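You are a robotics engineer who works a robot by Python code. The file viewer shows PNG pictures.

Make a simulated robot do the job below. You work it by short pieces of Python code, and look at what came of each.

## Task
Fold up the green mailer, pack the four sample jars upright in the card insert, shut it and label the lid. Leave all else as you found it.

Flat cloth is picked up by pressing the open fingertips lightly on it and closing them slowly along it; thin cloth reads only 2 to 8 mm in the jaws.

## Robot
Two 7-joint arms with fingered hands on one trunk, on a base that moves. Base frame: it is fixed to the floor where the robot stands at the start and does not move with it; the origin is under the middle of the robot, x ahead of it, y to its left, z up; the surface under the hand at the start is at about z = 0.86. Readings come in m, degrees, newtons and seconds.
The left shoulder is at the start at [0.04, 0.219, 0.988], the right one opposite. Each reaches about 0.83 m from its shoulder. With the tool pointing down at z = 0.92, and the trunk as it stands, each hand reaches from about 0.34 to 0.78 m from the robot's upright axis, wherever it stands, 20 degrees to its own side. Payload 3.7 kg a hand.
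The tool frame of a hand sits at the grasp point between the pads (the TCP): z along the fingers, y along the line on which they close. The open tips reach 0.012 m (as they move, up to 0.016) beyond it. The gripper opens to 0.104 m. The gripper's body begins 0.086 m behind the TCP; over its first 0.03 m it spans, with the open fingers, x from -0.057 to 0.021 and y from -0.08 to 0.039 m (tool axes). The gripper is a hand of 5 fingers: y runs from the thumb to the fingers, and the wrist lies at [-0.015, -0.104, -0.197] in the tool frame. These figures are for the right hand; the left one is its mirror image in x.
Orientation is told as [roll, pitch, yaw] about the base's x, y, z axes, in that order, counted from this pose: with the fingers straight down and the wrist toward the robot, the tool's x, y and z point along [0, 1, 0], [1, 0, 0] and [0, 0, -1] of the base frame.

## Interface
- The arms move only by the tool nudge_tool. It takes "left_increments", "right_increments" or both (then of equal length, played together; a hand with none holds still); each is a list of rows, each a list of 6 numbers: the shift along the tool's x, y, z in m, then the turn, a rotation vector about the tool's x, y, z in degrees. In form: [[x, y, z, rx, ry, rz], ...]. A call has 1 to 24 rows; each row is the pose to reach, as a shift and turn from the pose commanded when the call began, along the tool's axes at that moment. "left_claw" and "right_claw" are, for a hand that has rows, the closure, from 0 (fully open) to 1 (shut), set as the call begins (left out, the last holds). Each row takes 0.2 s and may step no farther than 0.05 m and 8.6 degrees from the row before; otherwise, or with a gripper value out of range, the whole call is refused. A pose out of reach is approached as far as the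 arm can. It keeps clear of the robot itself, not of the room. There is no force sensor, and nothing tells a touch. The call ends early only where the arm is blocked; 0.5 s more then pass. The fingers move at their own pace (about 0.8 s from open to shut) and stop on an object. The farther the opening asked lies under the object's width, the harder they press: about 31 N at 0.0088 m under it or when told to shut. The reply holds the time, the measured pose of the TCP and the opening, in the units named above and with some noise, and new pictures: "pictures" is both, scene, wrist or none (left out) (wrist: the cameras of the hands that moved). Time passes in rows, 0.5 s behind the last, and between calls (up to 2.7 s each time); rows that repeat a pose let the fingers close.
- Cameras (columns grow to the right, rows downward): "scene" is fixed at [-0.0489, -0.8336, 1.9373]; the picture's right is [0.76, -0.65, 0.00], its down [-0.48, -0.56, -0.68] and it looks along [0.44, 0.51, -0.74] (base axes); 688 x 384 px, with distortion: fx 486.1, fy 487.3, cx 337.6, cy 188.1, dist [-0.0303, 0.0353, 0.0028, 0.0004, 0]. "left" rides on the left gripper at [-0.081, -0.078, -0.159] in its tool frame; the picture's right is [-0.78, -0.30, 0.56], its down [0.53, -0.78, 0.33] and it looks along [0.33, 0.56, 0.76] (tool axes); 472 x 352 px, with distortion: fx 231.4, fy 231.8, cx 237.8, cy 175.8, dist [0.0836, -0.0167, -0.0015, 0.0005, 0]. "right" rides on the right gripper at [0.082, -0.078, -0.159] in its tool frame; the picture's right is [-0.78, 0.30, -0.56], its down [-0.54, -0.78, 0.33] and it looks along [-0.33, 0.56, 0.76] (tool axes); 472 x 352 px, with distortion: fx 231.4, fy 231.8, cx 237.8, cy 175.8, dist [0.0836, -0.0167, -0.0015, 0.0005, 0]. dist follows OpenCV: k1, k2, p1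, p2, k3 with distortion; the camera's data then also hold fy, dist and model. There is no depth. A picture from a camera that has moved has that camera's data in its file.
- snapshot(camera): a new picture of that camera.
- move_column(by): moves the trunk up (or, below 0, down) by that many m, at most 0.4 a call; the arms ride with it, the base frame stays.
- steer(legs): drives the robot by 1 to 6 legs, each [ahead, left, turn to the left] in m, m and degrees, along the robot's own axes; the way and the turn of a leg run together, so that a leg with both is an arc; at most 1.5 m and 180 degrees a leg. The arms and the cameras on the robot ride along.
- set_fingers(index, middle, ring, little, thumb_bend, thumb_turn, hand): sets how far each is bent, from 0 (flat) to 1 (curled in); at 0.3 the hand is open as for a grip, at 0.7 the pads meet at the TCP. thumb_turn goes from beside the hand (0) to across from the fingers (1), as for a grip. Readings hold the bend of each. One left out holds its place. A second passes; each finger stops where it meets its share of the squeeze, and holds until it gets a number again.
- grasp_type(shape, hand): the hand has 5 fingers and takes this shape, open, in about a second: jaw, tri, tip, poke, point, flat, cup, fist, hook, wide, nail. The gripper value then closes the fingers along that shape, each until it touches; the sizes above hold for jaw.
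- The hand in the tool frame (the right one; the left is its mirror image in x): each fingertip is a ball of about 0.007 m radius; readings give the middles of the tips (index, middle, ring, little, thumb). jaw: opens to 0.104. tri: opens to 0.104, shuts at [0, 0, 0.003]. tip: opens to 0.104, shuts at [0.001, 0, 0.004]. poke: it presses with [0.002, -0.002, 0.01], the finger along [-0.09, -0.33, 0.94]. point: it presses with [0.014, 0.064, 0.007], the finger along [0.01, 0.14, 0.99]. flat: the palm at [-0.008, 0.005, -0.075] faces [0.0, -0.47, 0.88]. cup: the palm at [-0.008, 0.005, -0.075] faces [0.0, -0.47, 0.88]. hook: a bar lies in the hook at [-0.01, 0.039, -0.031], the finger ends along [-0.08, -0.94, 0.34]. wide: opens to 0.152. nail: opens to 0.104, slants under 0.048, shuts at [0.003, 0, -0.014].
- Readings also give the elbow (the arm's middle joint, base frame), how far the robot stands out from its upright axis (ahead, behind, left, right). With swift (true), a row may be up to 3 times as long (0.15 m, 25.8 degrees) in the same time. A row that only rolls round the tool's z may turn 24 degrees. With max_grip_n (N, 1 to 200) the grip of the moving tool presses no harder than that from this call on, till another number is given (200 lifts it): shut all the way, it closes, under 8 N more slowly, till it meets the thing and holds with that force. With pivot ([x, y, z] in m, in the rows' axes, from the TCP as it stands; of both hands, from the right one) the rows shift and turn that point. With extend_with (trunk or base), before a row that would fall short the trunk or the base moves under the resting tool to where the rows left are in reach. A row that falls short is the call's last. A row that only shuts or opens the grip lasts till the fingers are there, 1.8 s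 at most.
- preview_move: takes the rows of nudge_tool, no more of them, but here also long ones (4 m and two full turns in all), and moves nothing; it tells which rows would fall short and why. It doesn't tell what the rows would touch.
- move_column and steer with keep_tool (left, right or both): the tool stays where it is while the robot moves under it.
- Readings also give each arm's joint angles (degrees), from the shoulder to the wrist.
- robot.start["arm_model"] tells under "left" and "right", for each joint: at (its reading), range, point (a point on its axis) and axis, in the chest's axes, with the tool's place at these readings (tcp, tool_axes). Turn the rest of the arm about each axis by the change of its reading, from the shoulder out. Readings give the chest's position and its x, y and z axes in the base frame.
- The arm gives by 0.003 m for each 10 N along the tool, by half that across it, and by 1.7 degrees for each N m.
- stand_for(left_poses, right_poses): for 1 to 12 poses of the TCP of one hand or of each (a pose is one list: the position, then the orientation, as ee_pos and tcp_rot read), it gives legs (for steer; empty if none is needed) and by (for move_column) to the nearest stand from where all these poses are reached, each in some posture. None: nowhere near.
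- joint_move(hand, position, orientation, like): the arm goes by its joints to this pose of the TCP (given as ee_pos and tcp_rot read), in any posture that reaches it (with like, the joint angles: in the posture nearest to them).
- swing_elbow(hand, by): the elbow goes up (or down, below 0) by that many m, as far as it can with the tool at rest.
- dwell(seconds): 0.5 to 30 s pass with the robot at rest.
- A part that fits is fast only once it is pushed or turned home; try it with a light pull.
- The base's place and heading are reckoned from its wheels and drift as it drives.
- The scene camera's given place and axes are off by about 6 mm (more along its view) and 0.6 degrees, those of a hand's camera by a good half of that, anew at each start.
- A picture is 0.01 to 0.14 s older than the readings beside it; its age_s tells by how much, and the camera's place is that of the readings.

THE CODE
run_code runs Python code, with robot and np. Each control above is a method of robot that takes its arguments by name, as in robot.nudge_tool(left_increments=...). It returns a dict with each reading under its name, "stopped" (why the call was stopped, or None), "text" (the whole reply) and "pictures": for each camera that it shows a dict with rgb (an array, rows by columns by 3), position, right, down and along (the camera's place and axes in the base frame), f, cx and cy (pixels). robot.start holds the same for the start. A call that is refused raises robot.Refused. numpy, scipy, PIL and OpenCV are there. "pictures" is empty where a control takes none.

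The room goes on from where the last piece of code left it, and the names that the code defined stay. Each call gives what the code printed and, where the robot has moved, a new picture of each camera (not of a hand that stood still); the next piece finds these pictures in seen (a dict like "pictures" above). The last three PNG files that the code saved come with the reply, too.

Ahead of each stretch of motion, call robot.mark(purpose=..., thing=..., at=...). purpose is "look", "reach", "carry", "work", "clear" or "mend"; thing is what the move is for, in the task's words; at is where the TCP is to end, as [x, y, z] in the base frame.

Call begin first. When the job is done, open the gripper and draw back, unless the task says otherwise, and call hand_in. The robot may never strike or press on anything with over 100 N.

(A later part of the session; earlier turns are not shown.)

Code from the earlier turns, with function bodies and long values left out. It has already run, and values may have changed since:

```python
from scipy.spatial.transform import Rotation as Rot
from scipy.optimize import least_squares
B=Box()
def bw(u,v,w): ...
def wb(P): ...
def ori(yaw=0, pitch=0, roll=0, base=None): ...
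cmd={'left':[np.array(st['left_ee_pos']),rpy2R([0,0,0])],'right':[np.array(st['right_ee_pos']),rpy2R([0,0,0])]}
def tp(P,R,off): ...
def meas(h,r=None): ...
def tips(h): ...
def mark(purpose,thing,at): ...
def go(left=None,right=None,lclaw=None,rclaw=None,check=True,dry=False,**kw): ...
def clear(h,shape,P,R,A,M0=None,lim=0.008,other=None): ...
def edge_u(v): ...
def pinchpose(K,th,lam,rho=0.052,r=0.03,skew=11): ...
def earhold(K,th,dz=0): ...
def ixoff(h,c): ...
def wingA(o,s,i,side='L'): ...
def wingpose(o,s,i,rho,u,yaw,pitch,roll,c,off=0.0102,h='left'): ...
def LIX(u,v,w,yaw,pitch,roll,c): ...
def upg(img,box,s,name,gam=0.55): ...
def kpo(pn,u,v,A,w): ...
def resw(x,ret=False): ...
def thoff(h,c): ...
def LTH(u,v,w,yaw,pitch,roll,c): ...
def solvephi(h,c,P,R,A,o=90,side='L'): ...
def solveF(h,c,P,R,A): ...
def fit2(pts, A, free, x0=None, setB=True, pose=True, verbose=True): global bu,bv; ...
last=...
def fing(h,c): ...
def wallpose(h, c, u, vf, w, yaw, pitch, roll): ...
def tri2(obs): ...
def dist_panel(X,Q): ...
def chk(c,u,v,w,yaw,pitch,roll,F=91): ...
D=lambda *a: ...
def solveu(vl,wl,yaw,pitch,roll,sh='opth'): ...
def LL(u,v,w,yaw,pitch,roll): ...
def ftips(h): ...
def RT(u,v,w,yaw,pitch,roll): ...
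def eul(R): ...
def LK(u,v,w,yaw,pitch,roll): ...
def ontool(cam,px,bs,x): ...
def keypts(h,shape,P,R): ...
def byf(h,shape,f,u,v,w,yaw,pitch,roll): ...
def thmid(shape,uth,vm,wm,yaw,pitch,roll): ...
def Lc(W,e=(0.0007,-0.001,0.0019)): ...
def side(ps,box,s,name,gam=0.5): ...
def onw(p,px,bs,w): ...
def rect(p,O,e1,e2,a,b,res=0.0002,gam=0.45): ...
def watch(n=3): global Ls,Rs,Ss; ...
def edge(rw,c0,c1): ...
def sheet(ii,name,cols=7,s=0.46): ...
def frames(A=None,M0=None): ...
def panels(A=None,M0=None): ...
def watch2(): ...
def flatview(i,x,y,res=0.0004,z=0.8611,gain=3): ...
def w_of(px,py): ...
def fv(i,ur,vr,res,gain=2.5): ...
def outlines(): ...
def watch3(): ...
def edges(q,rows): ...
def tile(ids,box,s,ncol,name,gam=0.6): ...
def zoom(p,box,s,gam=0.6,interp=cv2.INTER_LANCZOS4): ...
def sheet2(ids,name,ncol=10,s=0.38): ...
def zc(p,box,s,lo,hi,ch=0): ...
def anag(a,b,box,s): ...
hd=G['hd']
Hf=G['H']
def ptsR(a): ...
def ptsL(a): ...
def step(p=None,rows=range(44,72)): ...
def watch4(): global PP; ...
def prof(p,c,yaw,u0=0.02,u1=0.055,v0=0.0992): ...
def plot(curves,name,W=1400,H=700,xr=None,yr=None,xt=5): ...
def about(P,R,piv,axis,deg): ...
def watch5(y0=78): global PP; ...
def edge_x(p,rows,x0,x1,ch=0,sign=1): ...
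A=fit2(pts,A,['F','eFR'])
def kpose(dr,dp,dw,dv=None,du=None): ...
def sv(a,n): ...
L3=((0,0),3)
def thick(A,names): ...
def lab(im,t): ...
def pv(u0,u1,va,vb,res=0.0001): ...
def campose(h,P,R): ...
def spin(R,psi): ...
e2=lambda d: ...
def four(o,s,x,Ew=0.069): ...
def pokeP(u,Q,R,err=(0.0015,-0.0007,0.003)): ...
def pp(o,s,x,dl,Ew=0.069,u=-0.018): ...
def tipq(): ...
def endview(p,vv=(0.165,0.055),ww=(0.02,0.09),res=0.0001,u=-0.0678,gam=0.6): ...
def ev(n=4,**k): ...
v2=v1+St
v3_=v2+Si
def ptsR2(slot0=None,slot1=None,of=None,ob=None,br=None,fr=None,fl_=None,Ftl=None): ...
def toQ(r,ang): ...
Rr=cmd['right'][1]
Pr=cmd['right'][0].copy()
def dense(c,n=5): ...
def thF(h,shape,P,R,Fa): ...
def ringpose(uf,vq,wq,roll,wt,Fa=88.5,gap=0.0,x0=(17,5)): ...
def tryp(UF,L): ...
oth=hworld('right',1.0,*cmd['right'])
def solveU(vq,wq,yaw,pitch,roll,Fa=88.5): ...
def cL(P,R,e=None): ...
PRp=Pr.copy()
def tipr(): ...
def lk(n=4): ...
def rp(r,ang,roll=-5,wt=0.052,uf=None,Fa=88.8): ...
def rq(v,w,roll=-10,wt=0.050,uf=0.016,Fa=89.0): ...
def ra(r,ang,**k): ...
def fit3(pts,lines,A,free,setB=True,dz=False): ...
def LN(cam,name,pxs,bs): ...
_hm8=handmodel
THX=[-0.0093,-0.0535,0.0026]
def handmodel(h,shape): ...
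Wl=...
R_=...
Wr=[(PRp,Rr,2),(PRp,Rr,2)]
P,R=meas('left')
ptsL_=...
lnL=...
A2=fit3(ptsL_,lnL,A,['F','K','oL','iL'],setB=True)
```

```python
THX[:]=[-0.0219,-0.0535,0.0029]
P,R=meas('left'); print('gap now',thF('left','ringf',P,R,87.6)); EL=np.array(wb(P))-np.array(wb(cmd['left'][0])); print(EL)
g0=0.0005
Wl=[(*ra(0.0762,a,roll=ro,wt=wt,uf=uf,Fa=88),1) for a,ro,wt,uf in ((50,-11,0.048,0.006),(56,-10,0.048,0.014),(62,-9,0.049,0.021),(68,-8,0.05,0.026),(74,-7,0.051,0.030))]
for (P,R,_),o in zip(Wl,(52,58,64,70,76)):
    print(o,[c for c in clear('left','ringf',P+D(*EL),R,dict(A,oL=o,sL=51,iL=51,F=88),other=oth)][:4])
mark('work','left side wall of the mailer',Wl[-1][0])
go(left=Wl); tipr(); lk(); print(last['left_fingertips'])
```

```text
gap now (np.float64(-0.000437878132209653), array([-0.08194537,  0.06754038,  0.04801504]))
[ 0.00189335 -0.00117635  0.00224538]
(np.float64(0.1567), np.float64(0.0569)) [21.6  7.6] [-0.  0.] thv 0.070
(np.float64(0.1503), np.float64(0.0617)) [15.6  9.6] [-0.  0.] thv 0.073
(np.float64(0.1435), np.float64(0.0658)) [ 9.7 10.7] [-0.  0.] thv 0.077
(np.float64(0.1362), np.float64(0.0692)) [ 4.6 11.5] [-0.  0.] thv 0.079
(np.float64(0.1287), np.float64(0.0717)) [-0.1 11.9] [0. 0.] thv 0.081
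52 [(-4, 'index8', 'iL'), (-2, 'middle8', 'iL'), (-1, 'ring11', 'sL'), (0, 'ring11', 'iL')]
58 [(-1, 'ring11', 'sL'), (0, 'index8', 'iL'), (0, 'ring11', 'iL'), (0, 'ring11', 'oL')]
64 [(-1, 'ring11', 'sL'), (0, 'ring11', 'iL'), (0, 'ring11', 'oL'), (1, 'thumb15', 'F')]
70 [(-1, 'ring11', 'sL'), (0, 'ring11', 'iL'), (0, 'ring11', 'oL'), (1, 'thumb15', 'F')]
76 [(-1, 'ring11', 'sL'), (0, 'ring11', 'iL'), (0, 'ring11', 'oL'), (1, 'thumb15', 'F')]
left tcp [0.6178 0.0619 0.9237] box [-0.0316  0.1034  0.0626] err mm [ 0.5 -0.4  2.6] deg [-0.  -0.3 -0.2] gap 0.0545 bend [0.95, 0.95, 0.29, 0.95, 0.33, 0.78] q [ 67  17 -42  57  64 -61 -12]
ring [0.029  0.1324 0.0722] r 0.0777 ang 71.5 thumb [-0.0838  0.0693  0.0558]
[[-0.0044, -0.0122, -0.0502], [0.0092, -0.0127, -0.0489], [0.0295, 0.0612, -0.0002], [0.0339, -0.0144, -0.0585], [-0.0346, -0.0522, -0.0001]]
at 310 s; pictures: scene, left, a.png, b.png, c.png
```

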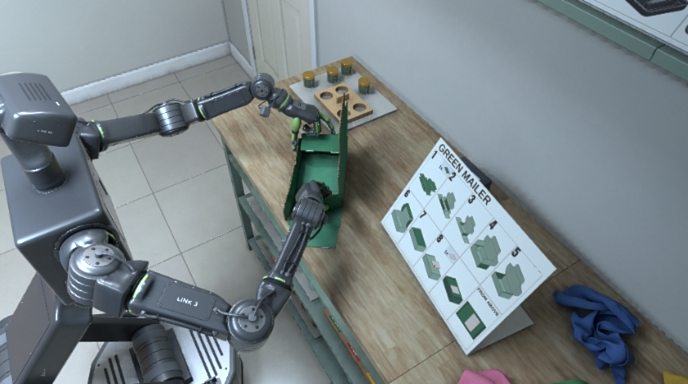

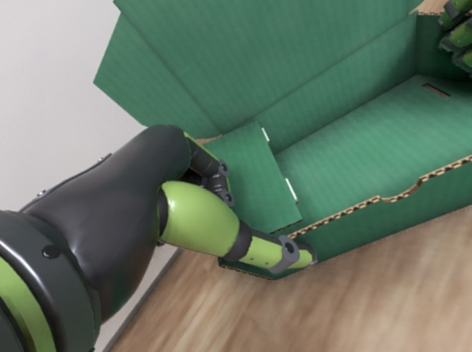

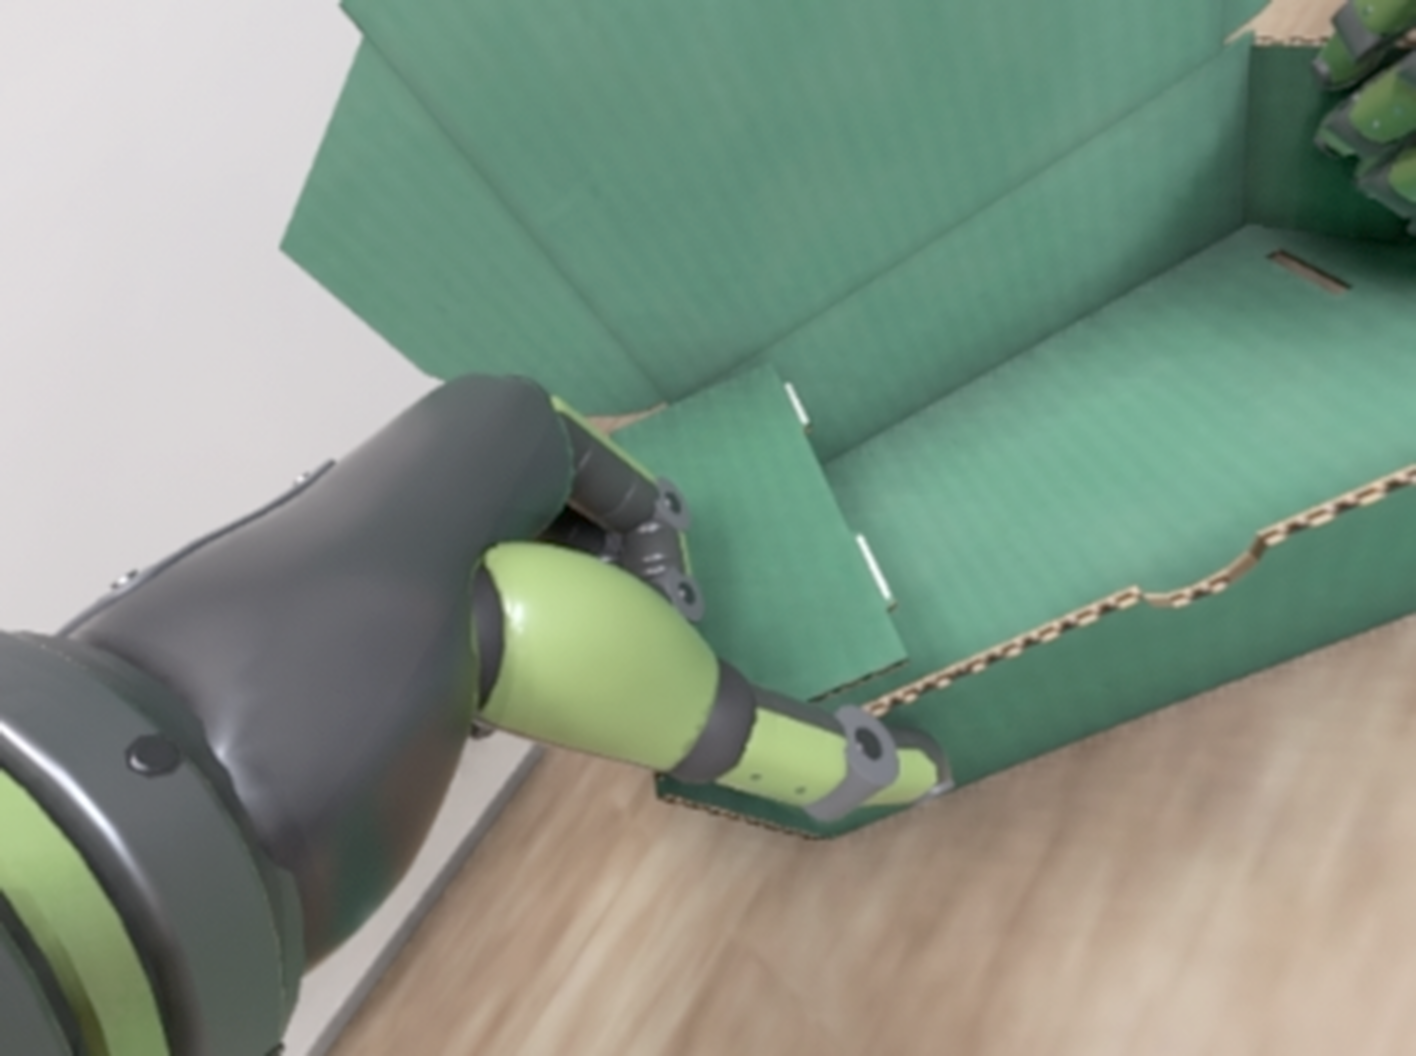

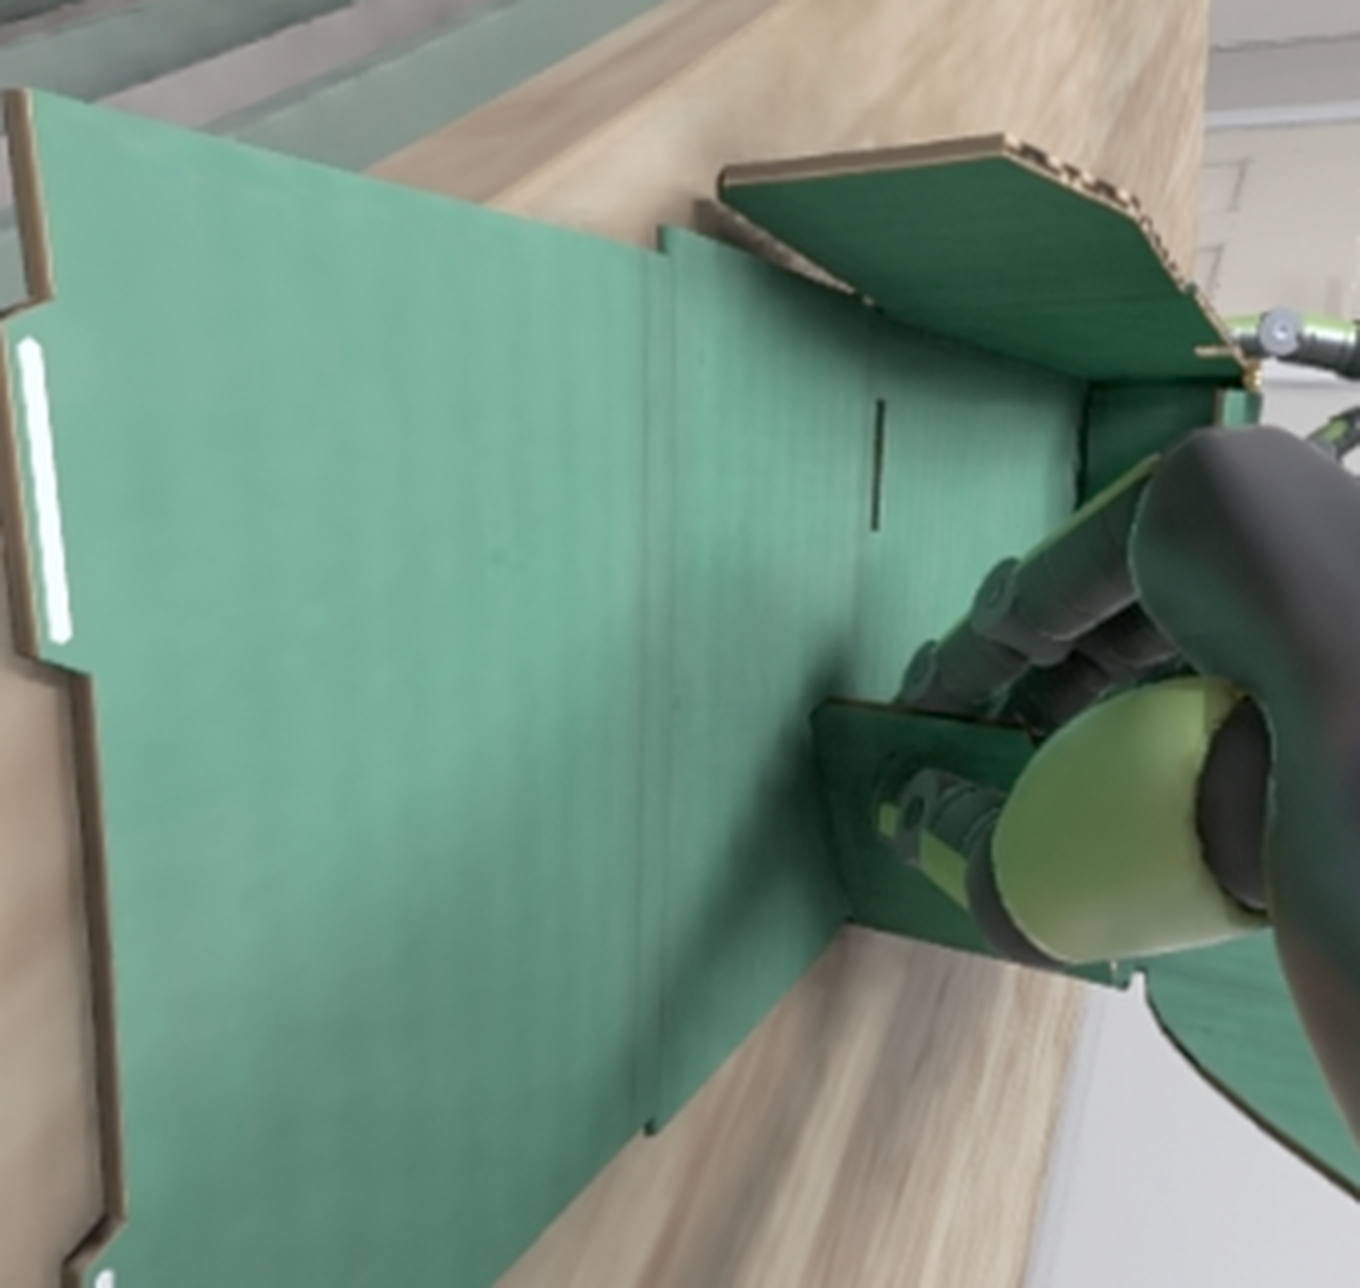

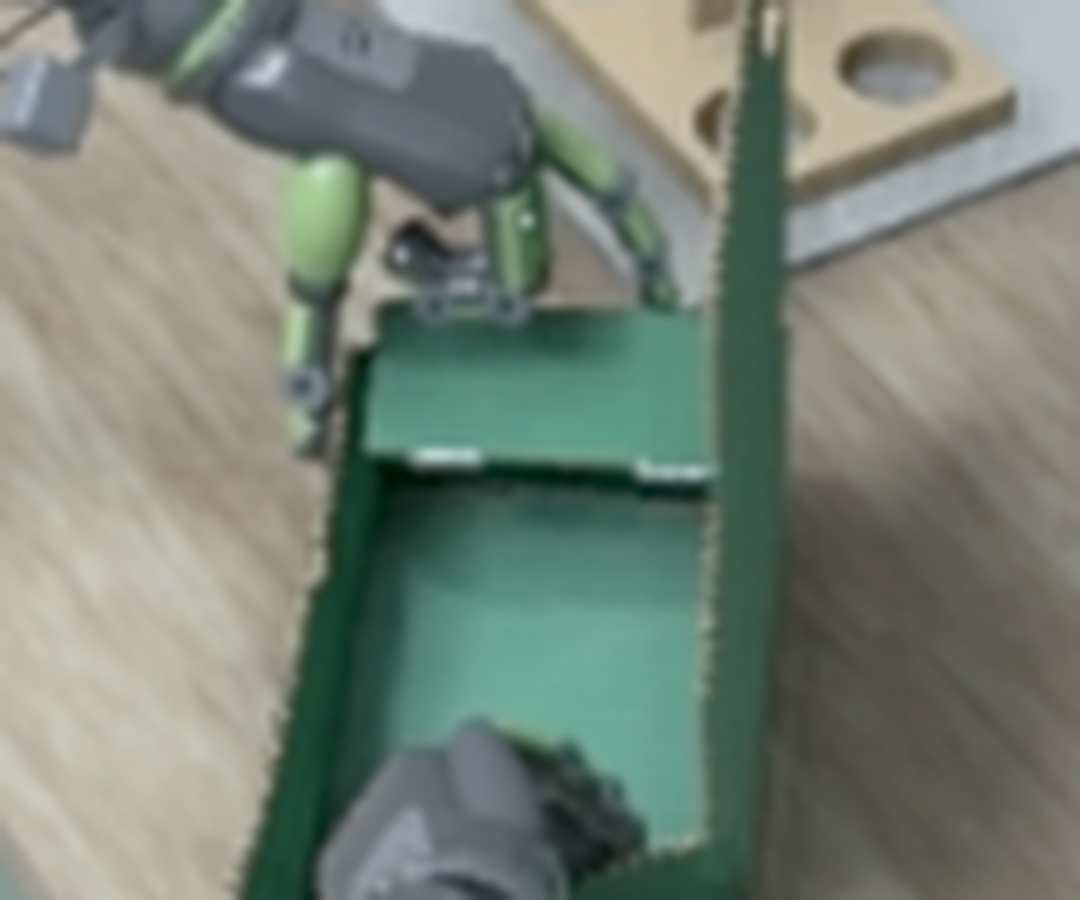

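```python
THX[:]=last['left_fingertips'][4]
P,R=meas('left'); print('gap now',thF('left','ringf',P,R,86.3)); EL=np.array([0.001,-0.0008,0.0023])
g0=0.0
Wl=[(*ra(0.0755,80,roll=-6,wt=0.051,uf=0.031,Fa=88.5),1),(*ra(0.0755,86,roll=-5,wt=0.051,uf=0.031,Fa=89),1),(*rq(0.1085,0.0745,roll=-4,wt=0.051,uf=0.031,Fa=89),1),(*rq(0.1045,0.0765,roll=-4,wt=0.052,uf=0.031,Fa=89),1),(*rq(0.1005,0.0762,roll=-4,wt=0.052,uf=0.031,Fa=89),1)]
go(left=Wl); tipr(); lk(); print(last['left_fingertips'])
```

```text
gap now (np.float64(-0.0002732531109339775), array([-0.08375062,  0.06928674,  0.05578731]))
(np.float64(0.1208), np.float64(0.0729)) [-1.5 14.3] [0. 0.] thv 0.063
(np.float64(0.113), np.float64(0.0738)) [-1.3 14.3] [0. 0.] thv 0.055
(0.1085, 0.0745) [-1.5 14.1] [ 0. -0.] thv 0.050
(0.1045, 0.0765) [-1.7 14.7] [ 0. -0.] thv 0.047
(0.1005, 0.0762) [-1.6 14.5] [ 0. -0.] thv 0.043
left tcp [0.606  0.0475 0.9273] box [-0.0299  0.0848  0.0662] err mm [0.2 8.2 5.9] deg [ 0.2 -0.4  2. ] gap 0.0566 bend [0.95, 0.95, 0.28, 0.95, 0.33, 0.72] q [ 64  19 -43  67  58 -59  -5]
ring [0.0309 0.1142 0.0826] r 0.0843 ang 85.6 thumb [-0.0806  0.0424  0.0581]
[[-0.0044, -0.0122, -0.0502], [0.0092, -0.0127, -0.0489], [0.029, 0.0631, -0.0021], [0.0339, -0.0144, -0.0585], [-0.0424, -0.0513, -0.0025]]
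at 311 s; pictures: scene, left, a.png, b.png, c.png
```

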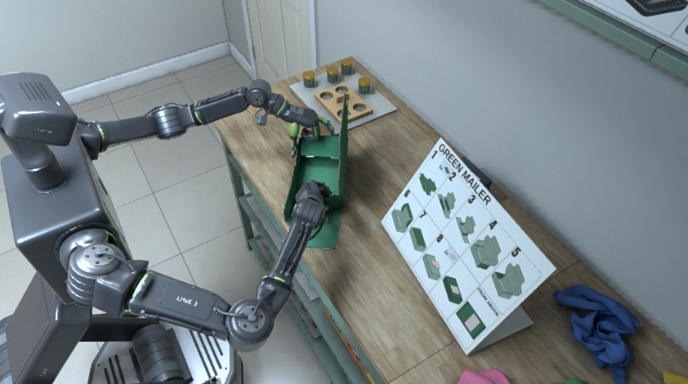

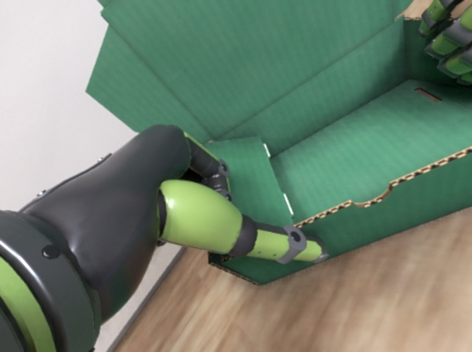

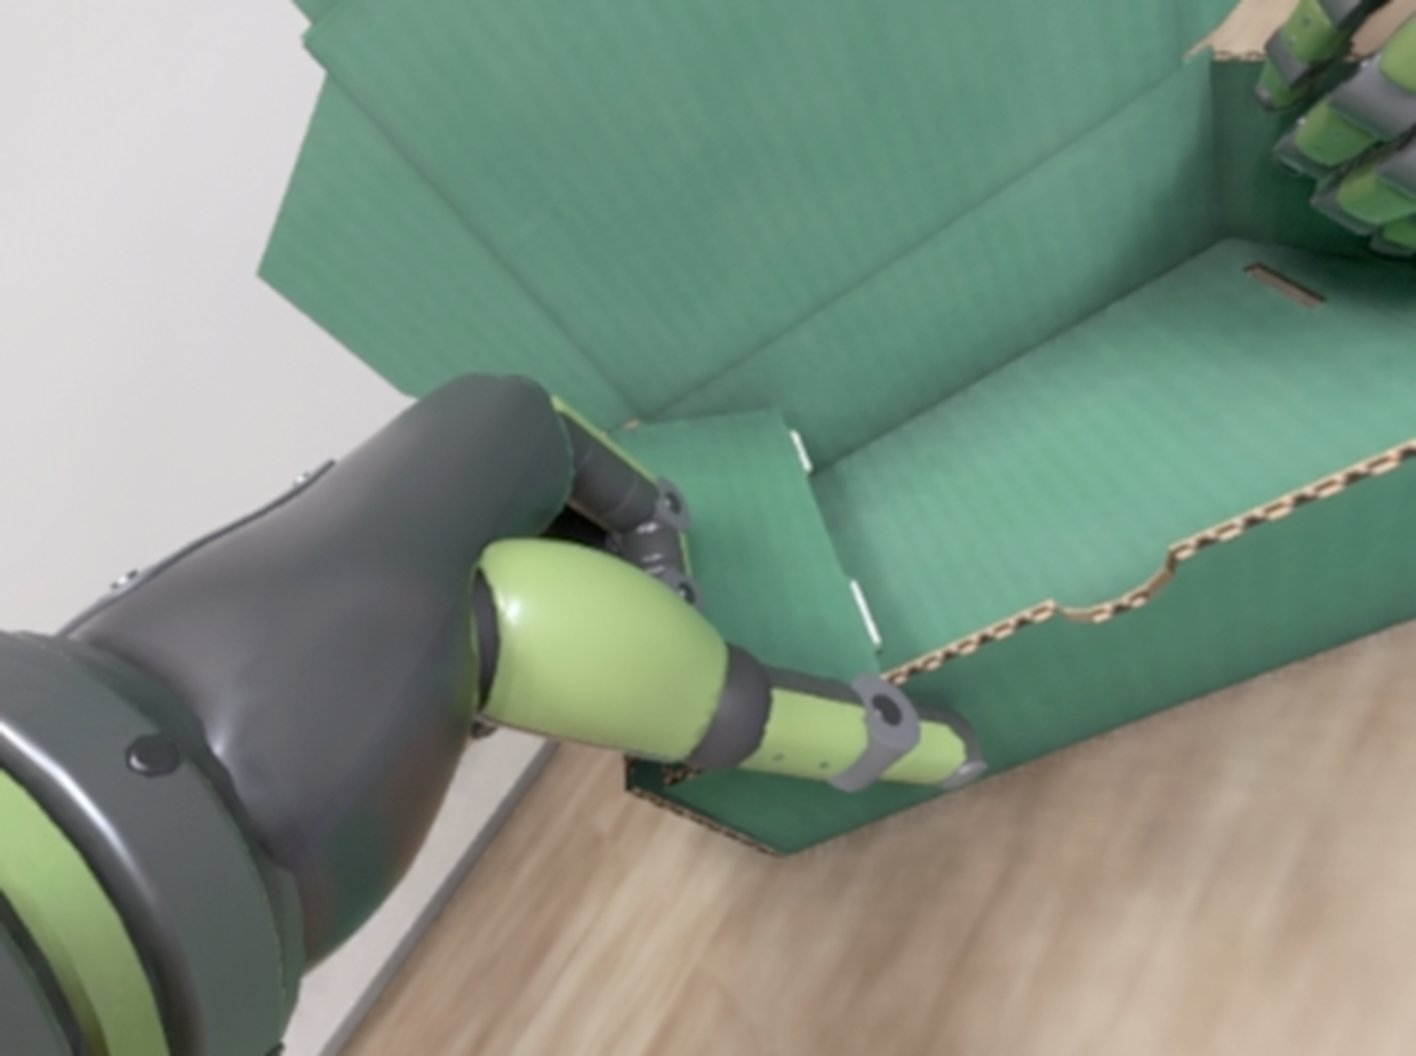

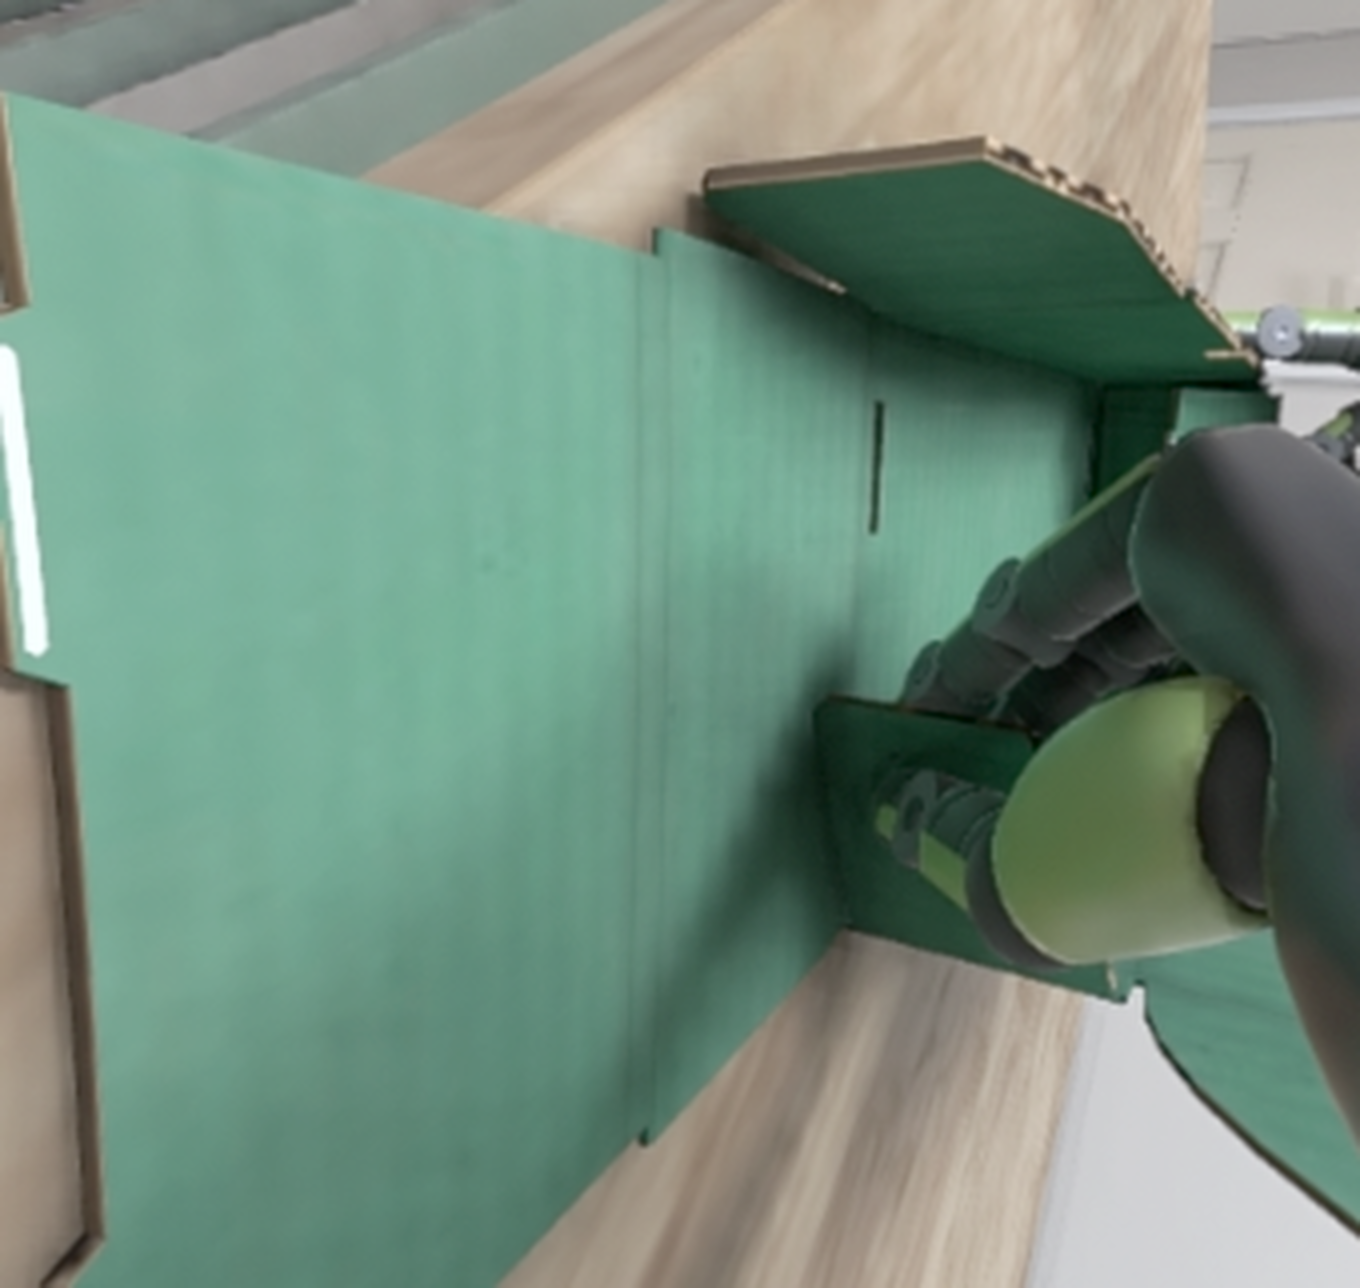

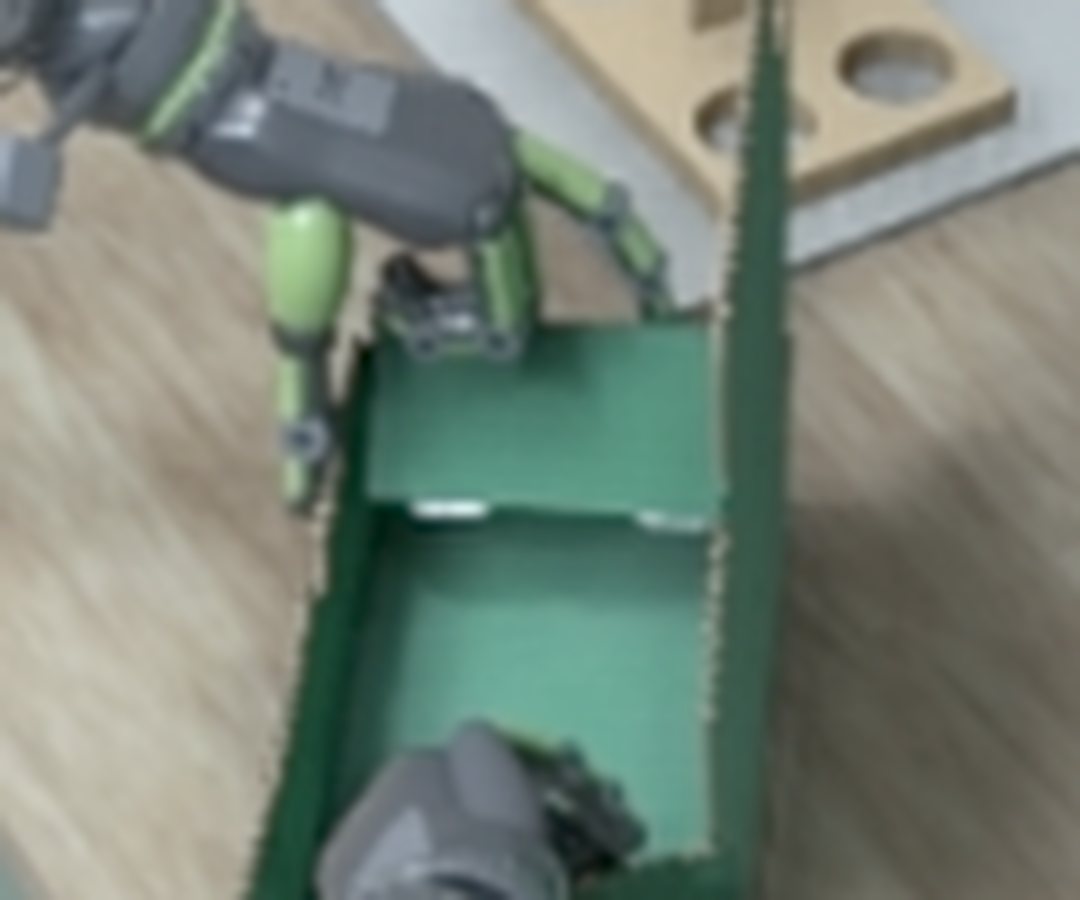

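```python
THX[:]=last['left_fingertips'][4]
Wl=[(*rq(0.1125,0.0755,roll=-4,wt=0.052,uf=0.030,Fa=88.5),1),(*rq(0.1195,0.0745,roll=-4,wt=0.052,uf=0.030,Fa=88.5),1),(*rq(0.1195,0.0740,roll=-4,wt=0.052,uf=0.030,Fa=88.5),2)]
PRm=Pr.copy(); PRm[2]=B.c[2]+0.0300
Wr=[(PRp,Rr,2),(PRm,Rr,2)]
mark('mend','left side wall of the mailer',Wl[-1][0])
go(left=Wl,right=Wr); tipr(); lk(); print(last['left_fingertips'])
```

```text
(0.1125, 0.0755) [19.8  9.5] [ 6.4 12. ] thv 0.010
(0.1195, 0.0745) [20.  9.] [ 6.6 12. ] thv 0.017
(0.1195, 0.074) [-1.2 15. ] [ 0. -0.] thv 0.053
Traceback (most recent call last):
  File "code310", line 6, in <module>
    go(left=Wl,right=Wr); tipr(); lk(); print(last['left_fingertips'])
    ~~^^^^^^^^^^^^^^^^^^
  File "code13", line 41, in go
    r=upd(robot.nudge_tool(**a,**kw))
          ~~~~~~~~~~~~~~~~^^^^^^^^^^
Refused: row 1 steps farther than a row can; nothing moved
at 311 s; pictures: scene
```

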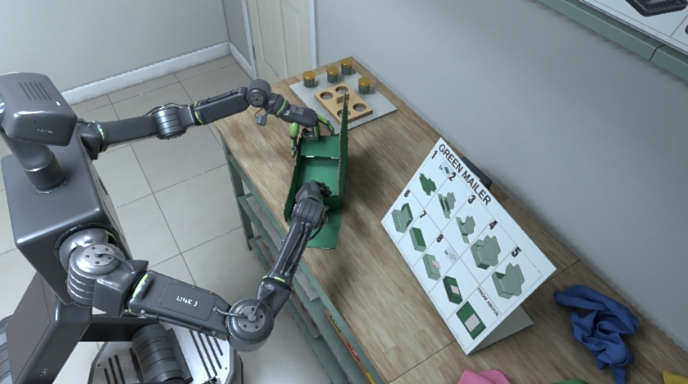

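```python
RT_=np.array([0.0275,0.0605,0.0])
def thu(w,Fa,rad=0.0082): # u of thumb-tip centre touching the front wall's outer face
    a=np.radians(Fa); return -hd-(w+0.0015)/np.tan(a)-(0.00125+rad)/np.sin(a)
def rq(v,w,roll=-4,wt=0.052,uf=0.030,Fa=89.0,thx=None,q=False):
    TX=np.array(THX if thx is None else thx)
    def mk(x): R=ori(x[0],x[1],roll); return tp(bw(uf,v,w),R,RT_),R
    def f(x):
        P,R=mk(x); t=wb(P+R@TX); return [(t[0]-thu(t[2],Fa))*1000,(t[2]-wt)*1000]
    s_=least_squares(f,eul(cmd['left'][1])[:2]); P,R=mk(s_.x); assert np.abs(s_.fun).max()<0.3,(s_.x,s_.fun)
    if not q: print((round(v,4),round(w,4)),np.round(s_.x,1),'thv %.3f'%wb(P+R@TX)[1])
    return cL(P,R)
Wl=[(*rq(0.1125,0.0755,Fa=88.5),1),(*rq(0.1195,0.0745,Fa=88.5),1),(*rq(0.1195,0.0740,Fa=88.5),2)]
go(left=Wl,right=Wr); tipr(); lk(); print(last['left_fingertips'])
```

```text
(0.1125, 0.0755) [-1.8 15.9] thv 0.046
(0.1195, 0.0745) [-1.6 15.4] thv 0.053
(0.1195, 0.074) [-1.5 15.1] thv 0.053
left tcp [0.6135 0.0526 0.921 ] box [-0.0281  0.0937  0.0599] err mm [ 2.5 -0.7  2.1] deg [ 0.2 -0.4 -0.1] gap 0.058 bend [0.95, 0.95, 0.32, 0.95, 0.32, 0.67] q [ 64  19 -42  64  61 -58 -10]
right tcp [ 0.4953 -0.1401  0.89  ] box [ 0.0238 -0.1263  0.0289] err mm [ 1.9 -0.7 -1.1] deg [-0.1  0.1 -0.3] gap 0.0 bend [0.7, 0.72, 0.72, 0.72, 0.68, 1.0] q [ 66  44 -67  90  90 -44 -78]
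ring [0.0287 0.1226 0.072 ] r 0.075 ang 78.5 thumb [-0.0813  0.0488  0.0528]
[[-0.0044, -0.0122, -0.0502], [0.0092, -0.0127, -0.0489], [0.0307, 0.0572, 0.0013], [0.0339, -0.0144, -0.0585], [-0.0468, -0.0518, -0.0039]]
at 313 s; pictures: scene, left, a.png, b.png, c.png
```

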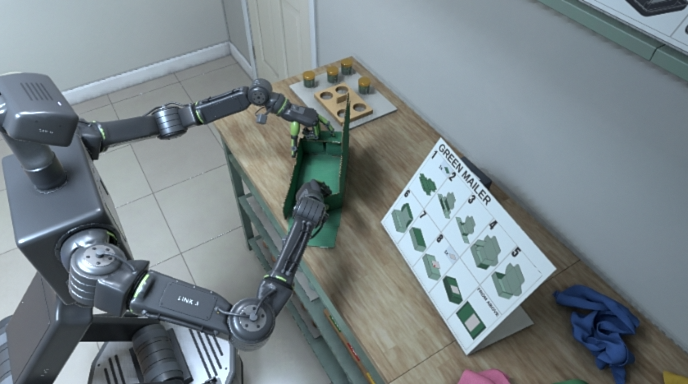

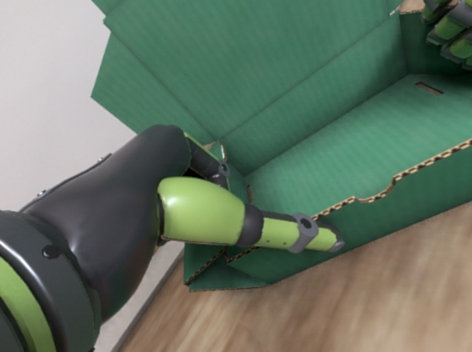

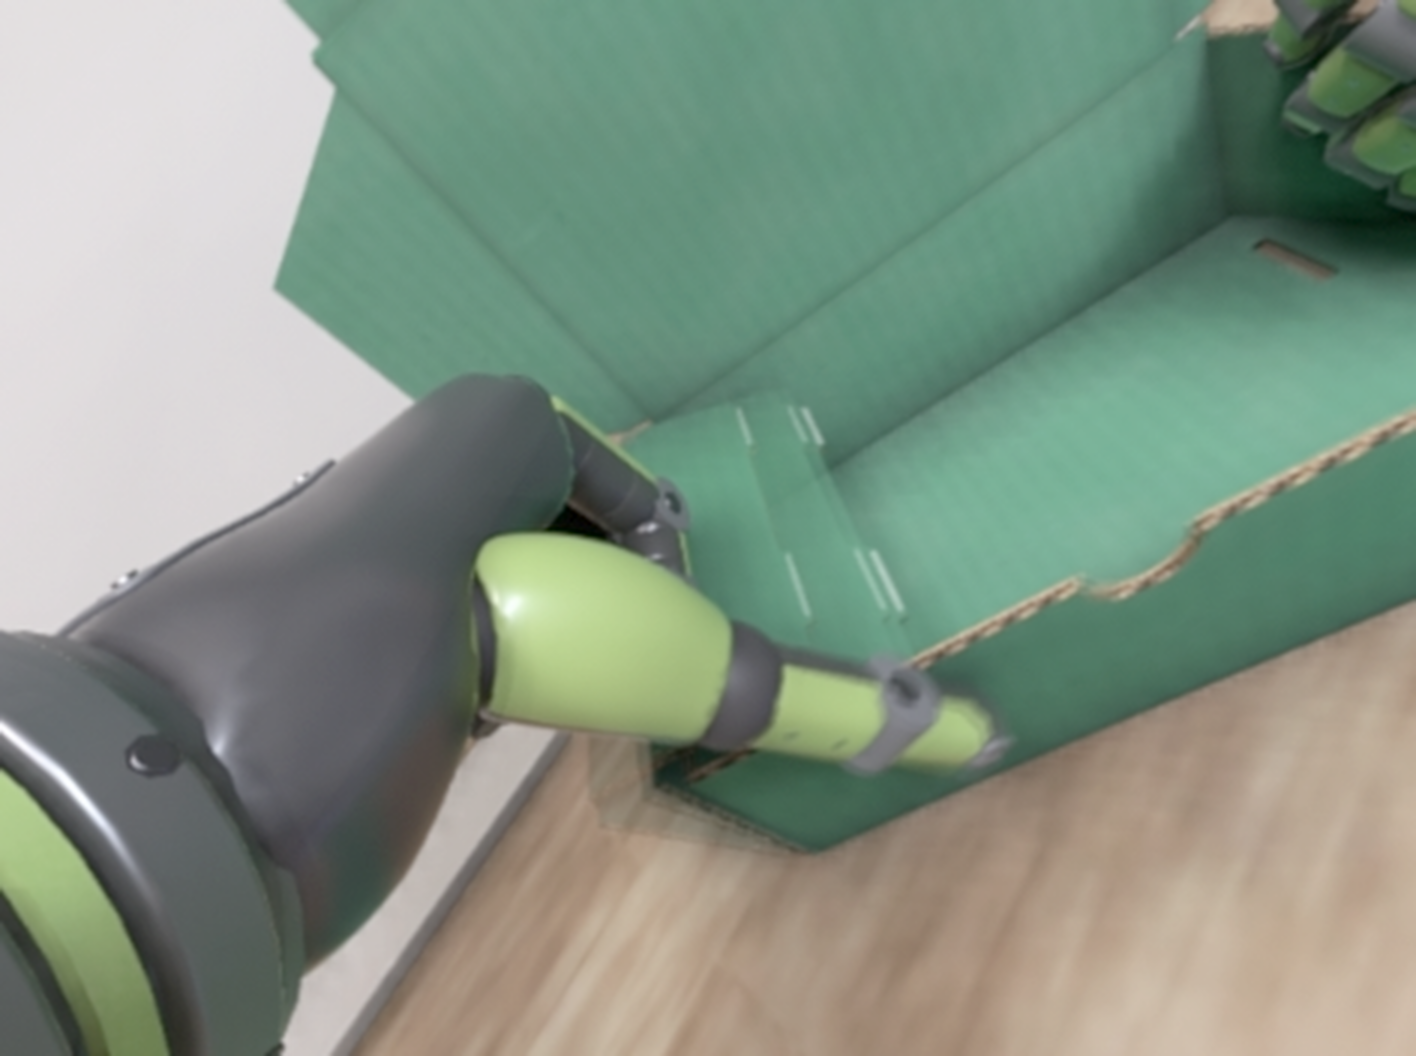

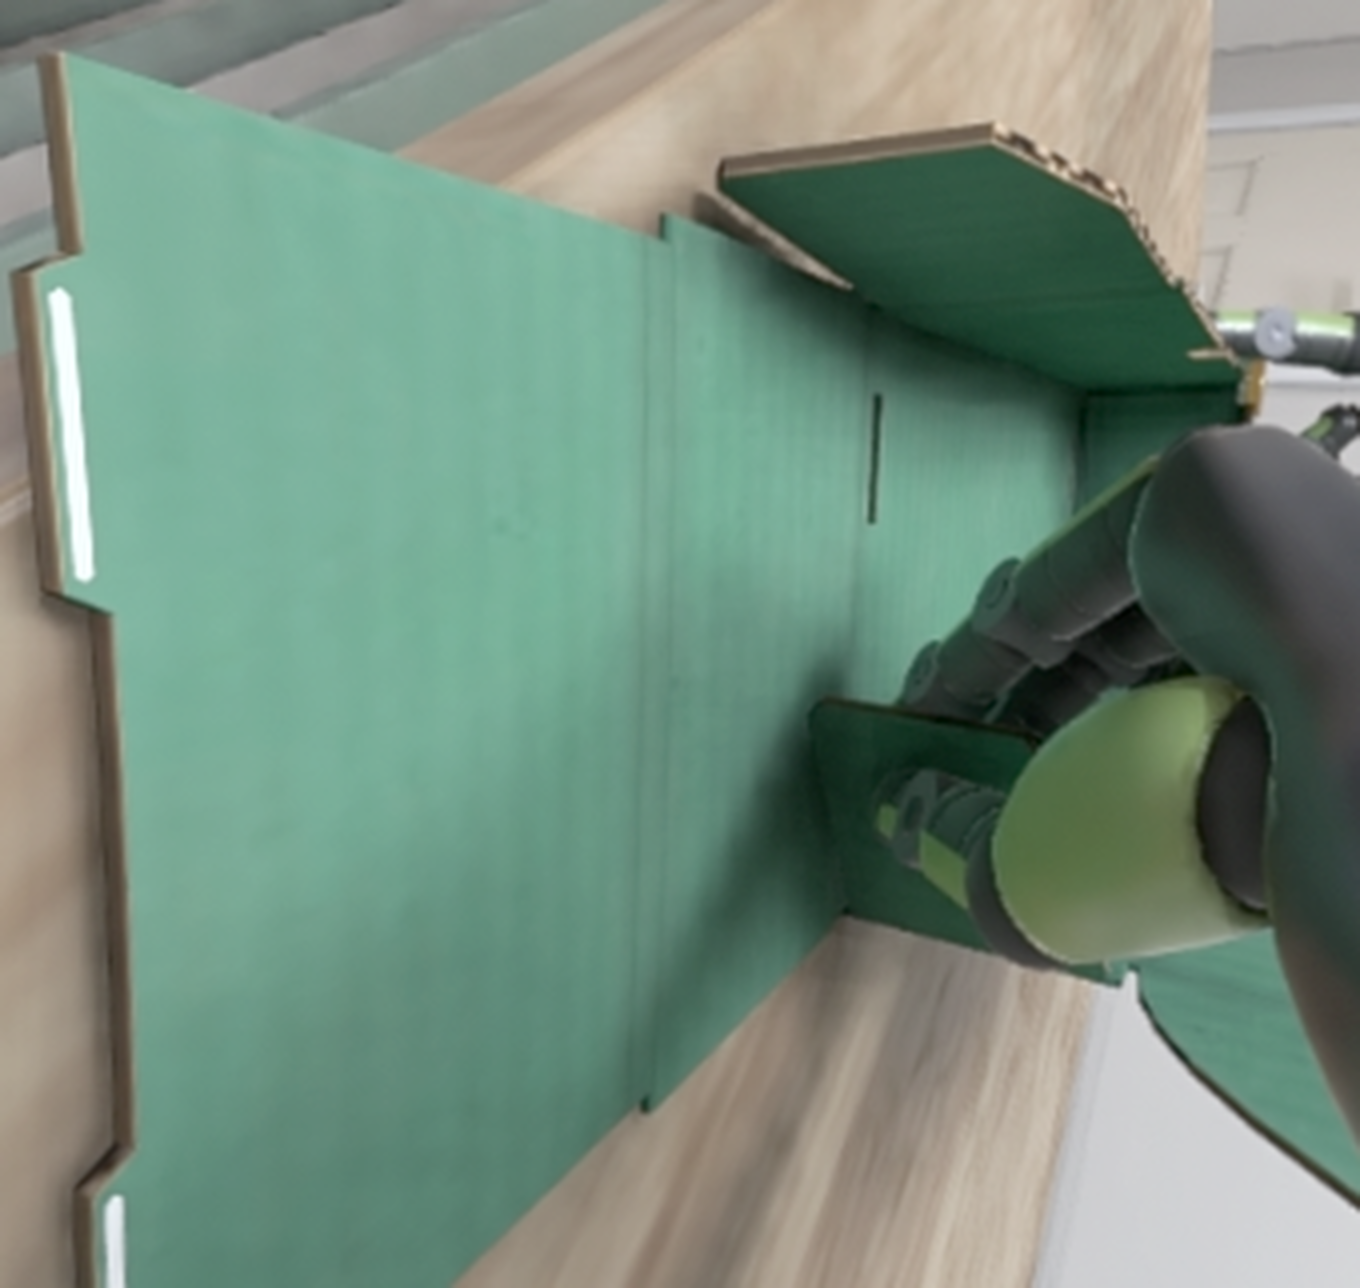

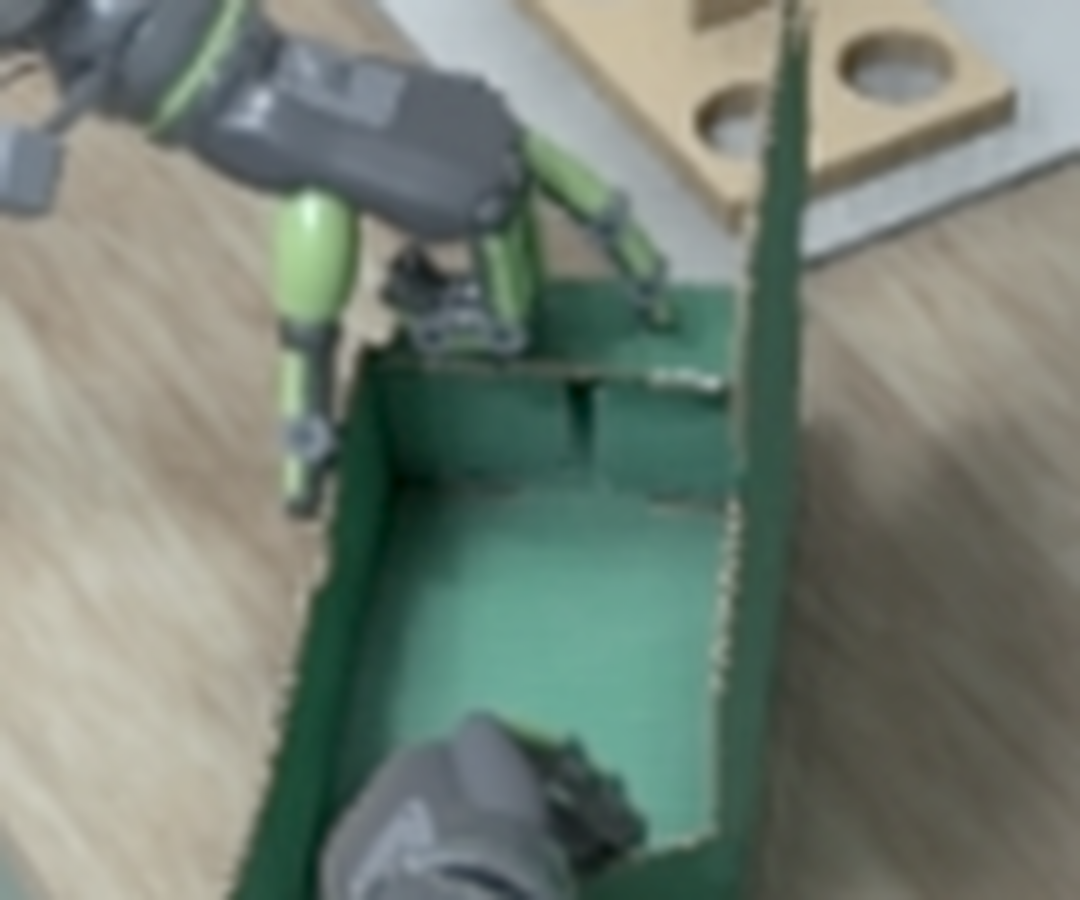

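```python
lk()
print(np.round([wb(t) for t in tips('right')],4), eul(cmd['right'][1]))
```

```text
[[ 0.0196 -0.1238  0.0217]
 [ 0.0314 -0.118   0.0341]
 [ 0.0393 -0.1133  0.0478]
 [ 0.0407 -0.1105  0.0672]
 [ 0.0303 -0.1311  0.0275]] [133.  -0. -42.]
at 313 s; pictures: a.png, b.png, c.png
```

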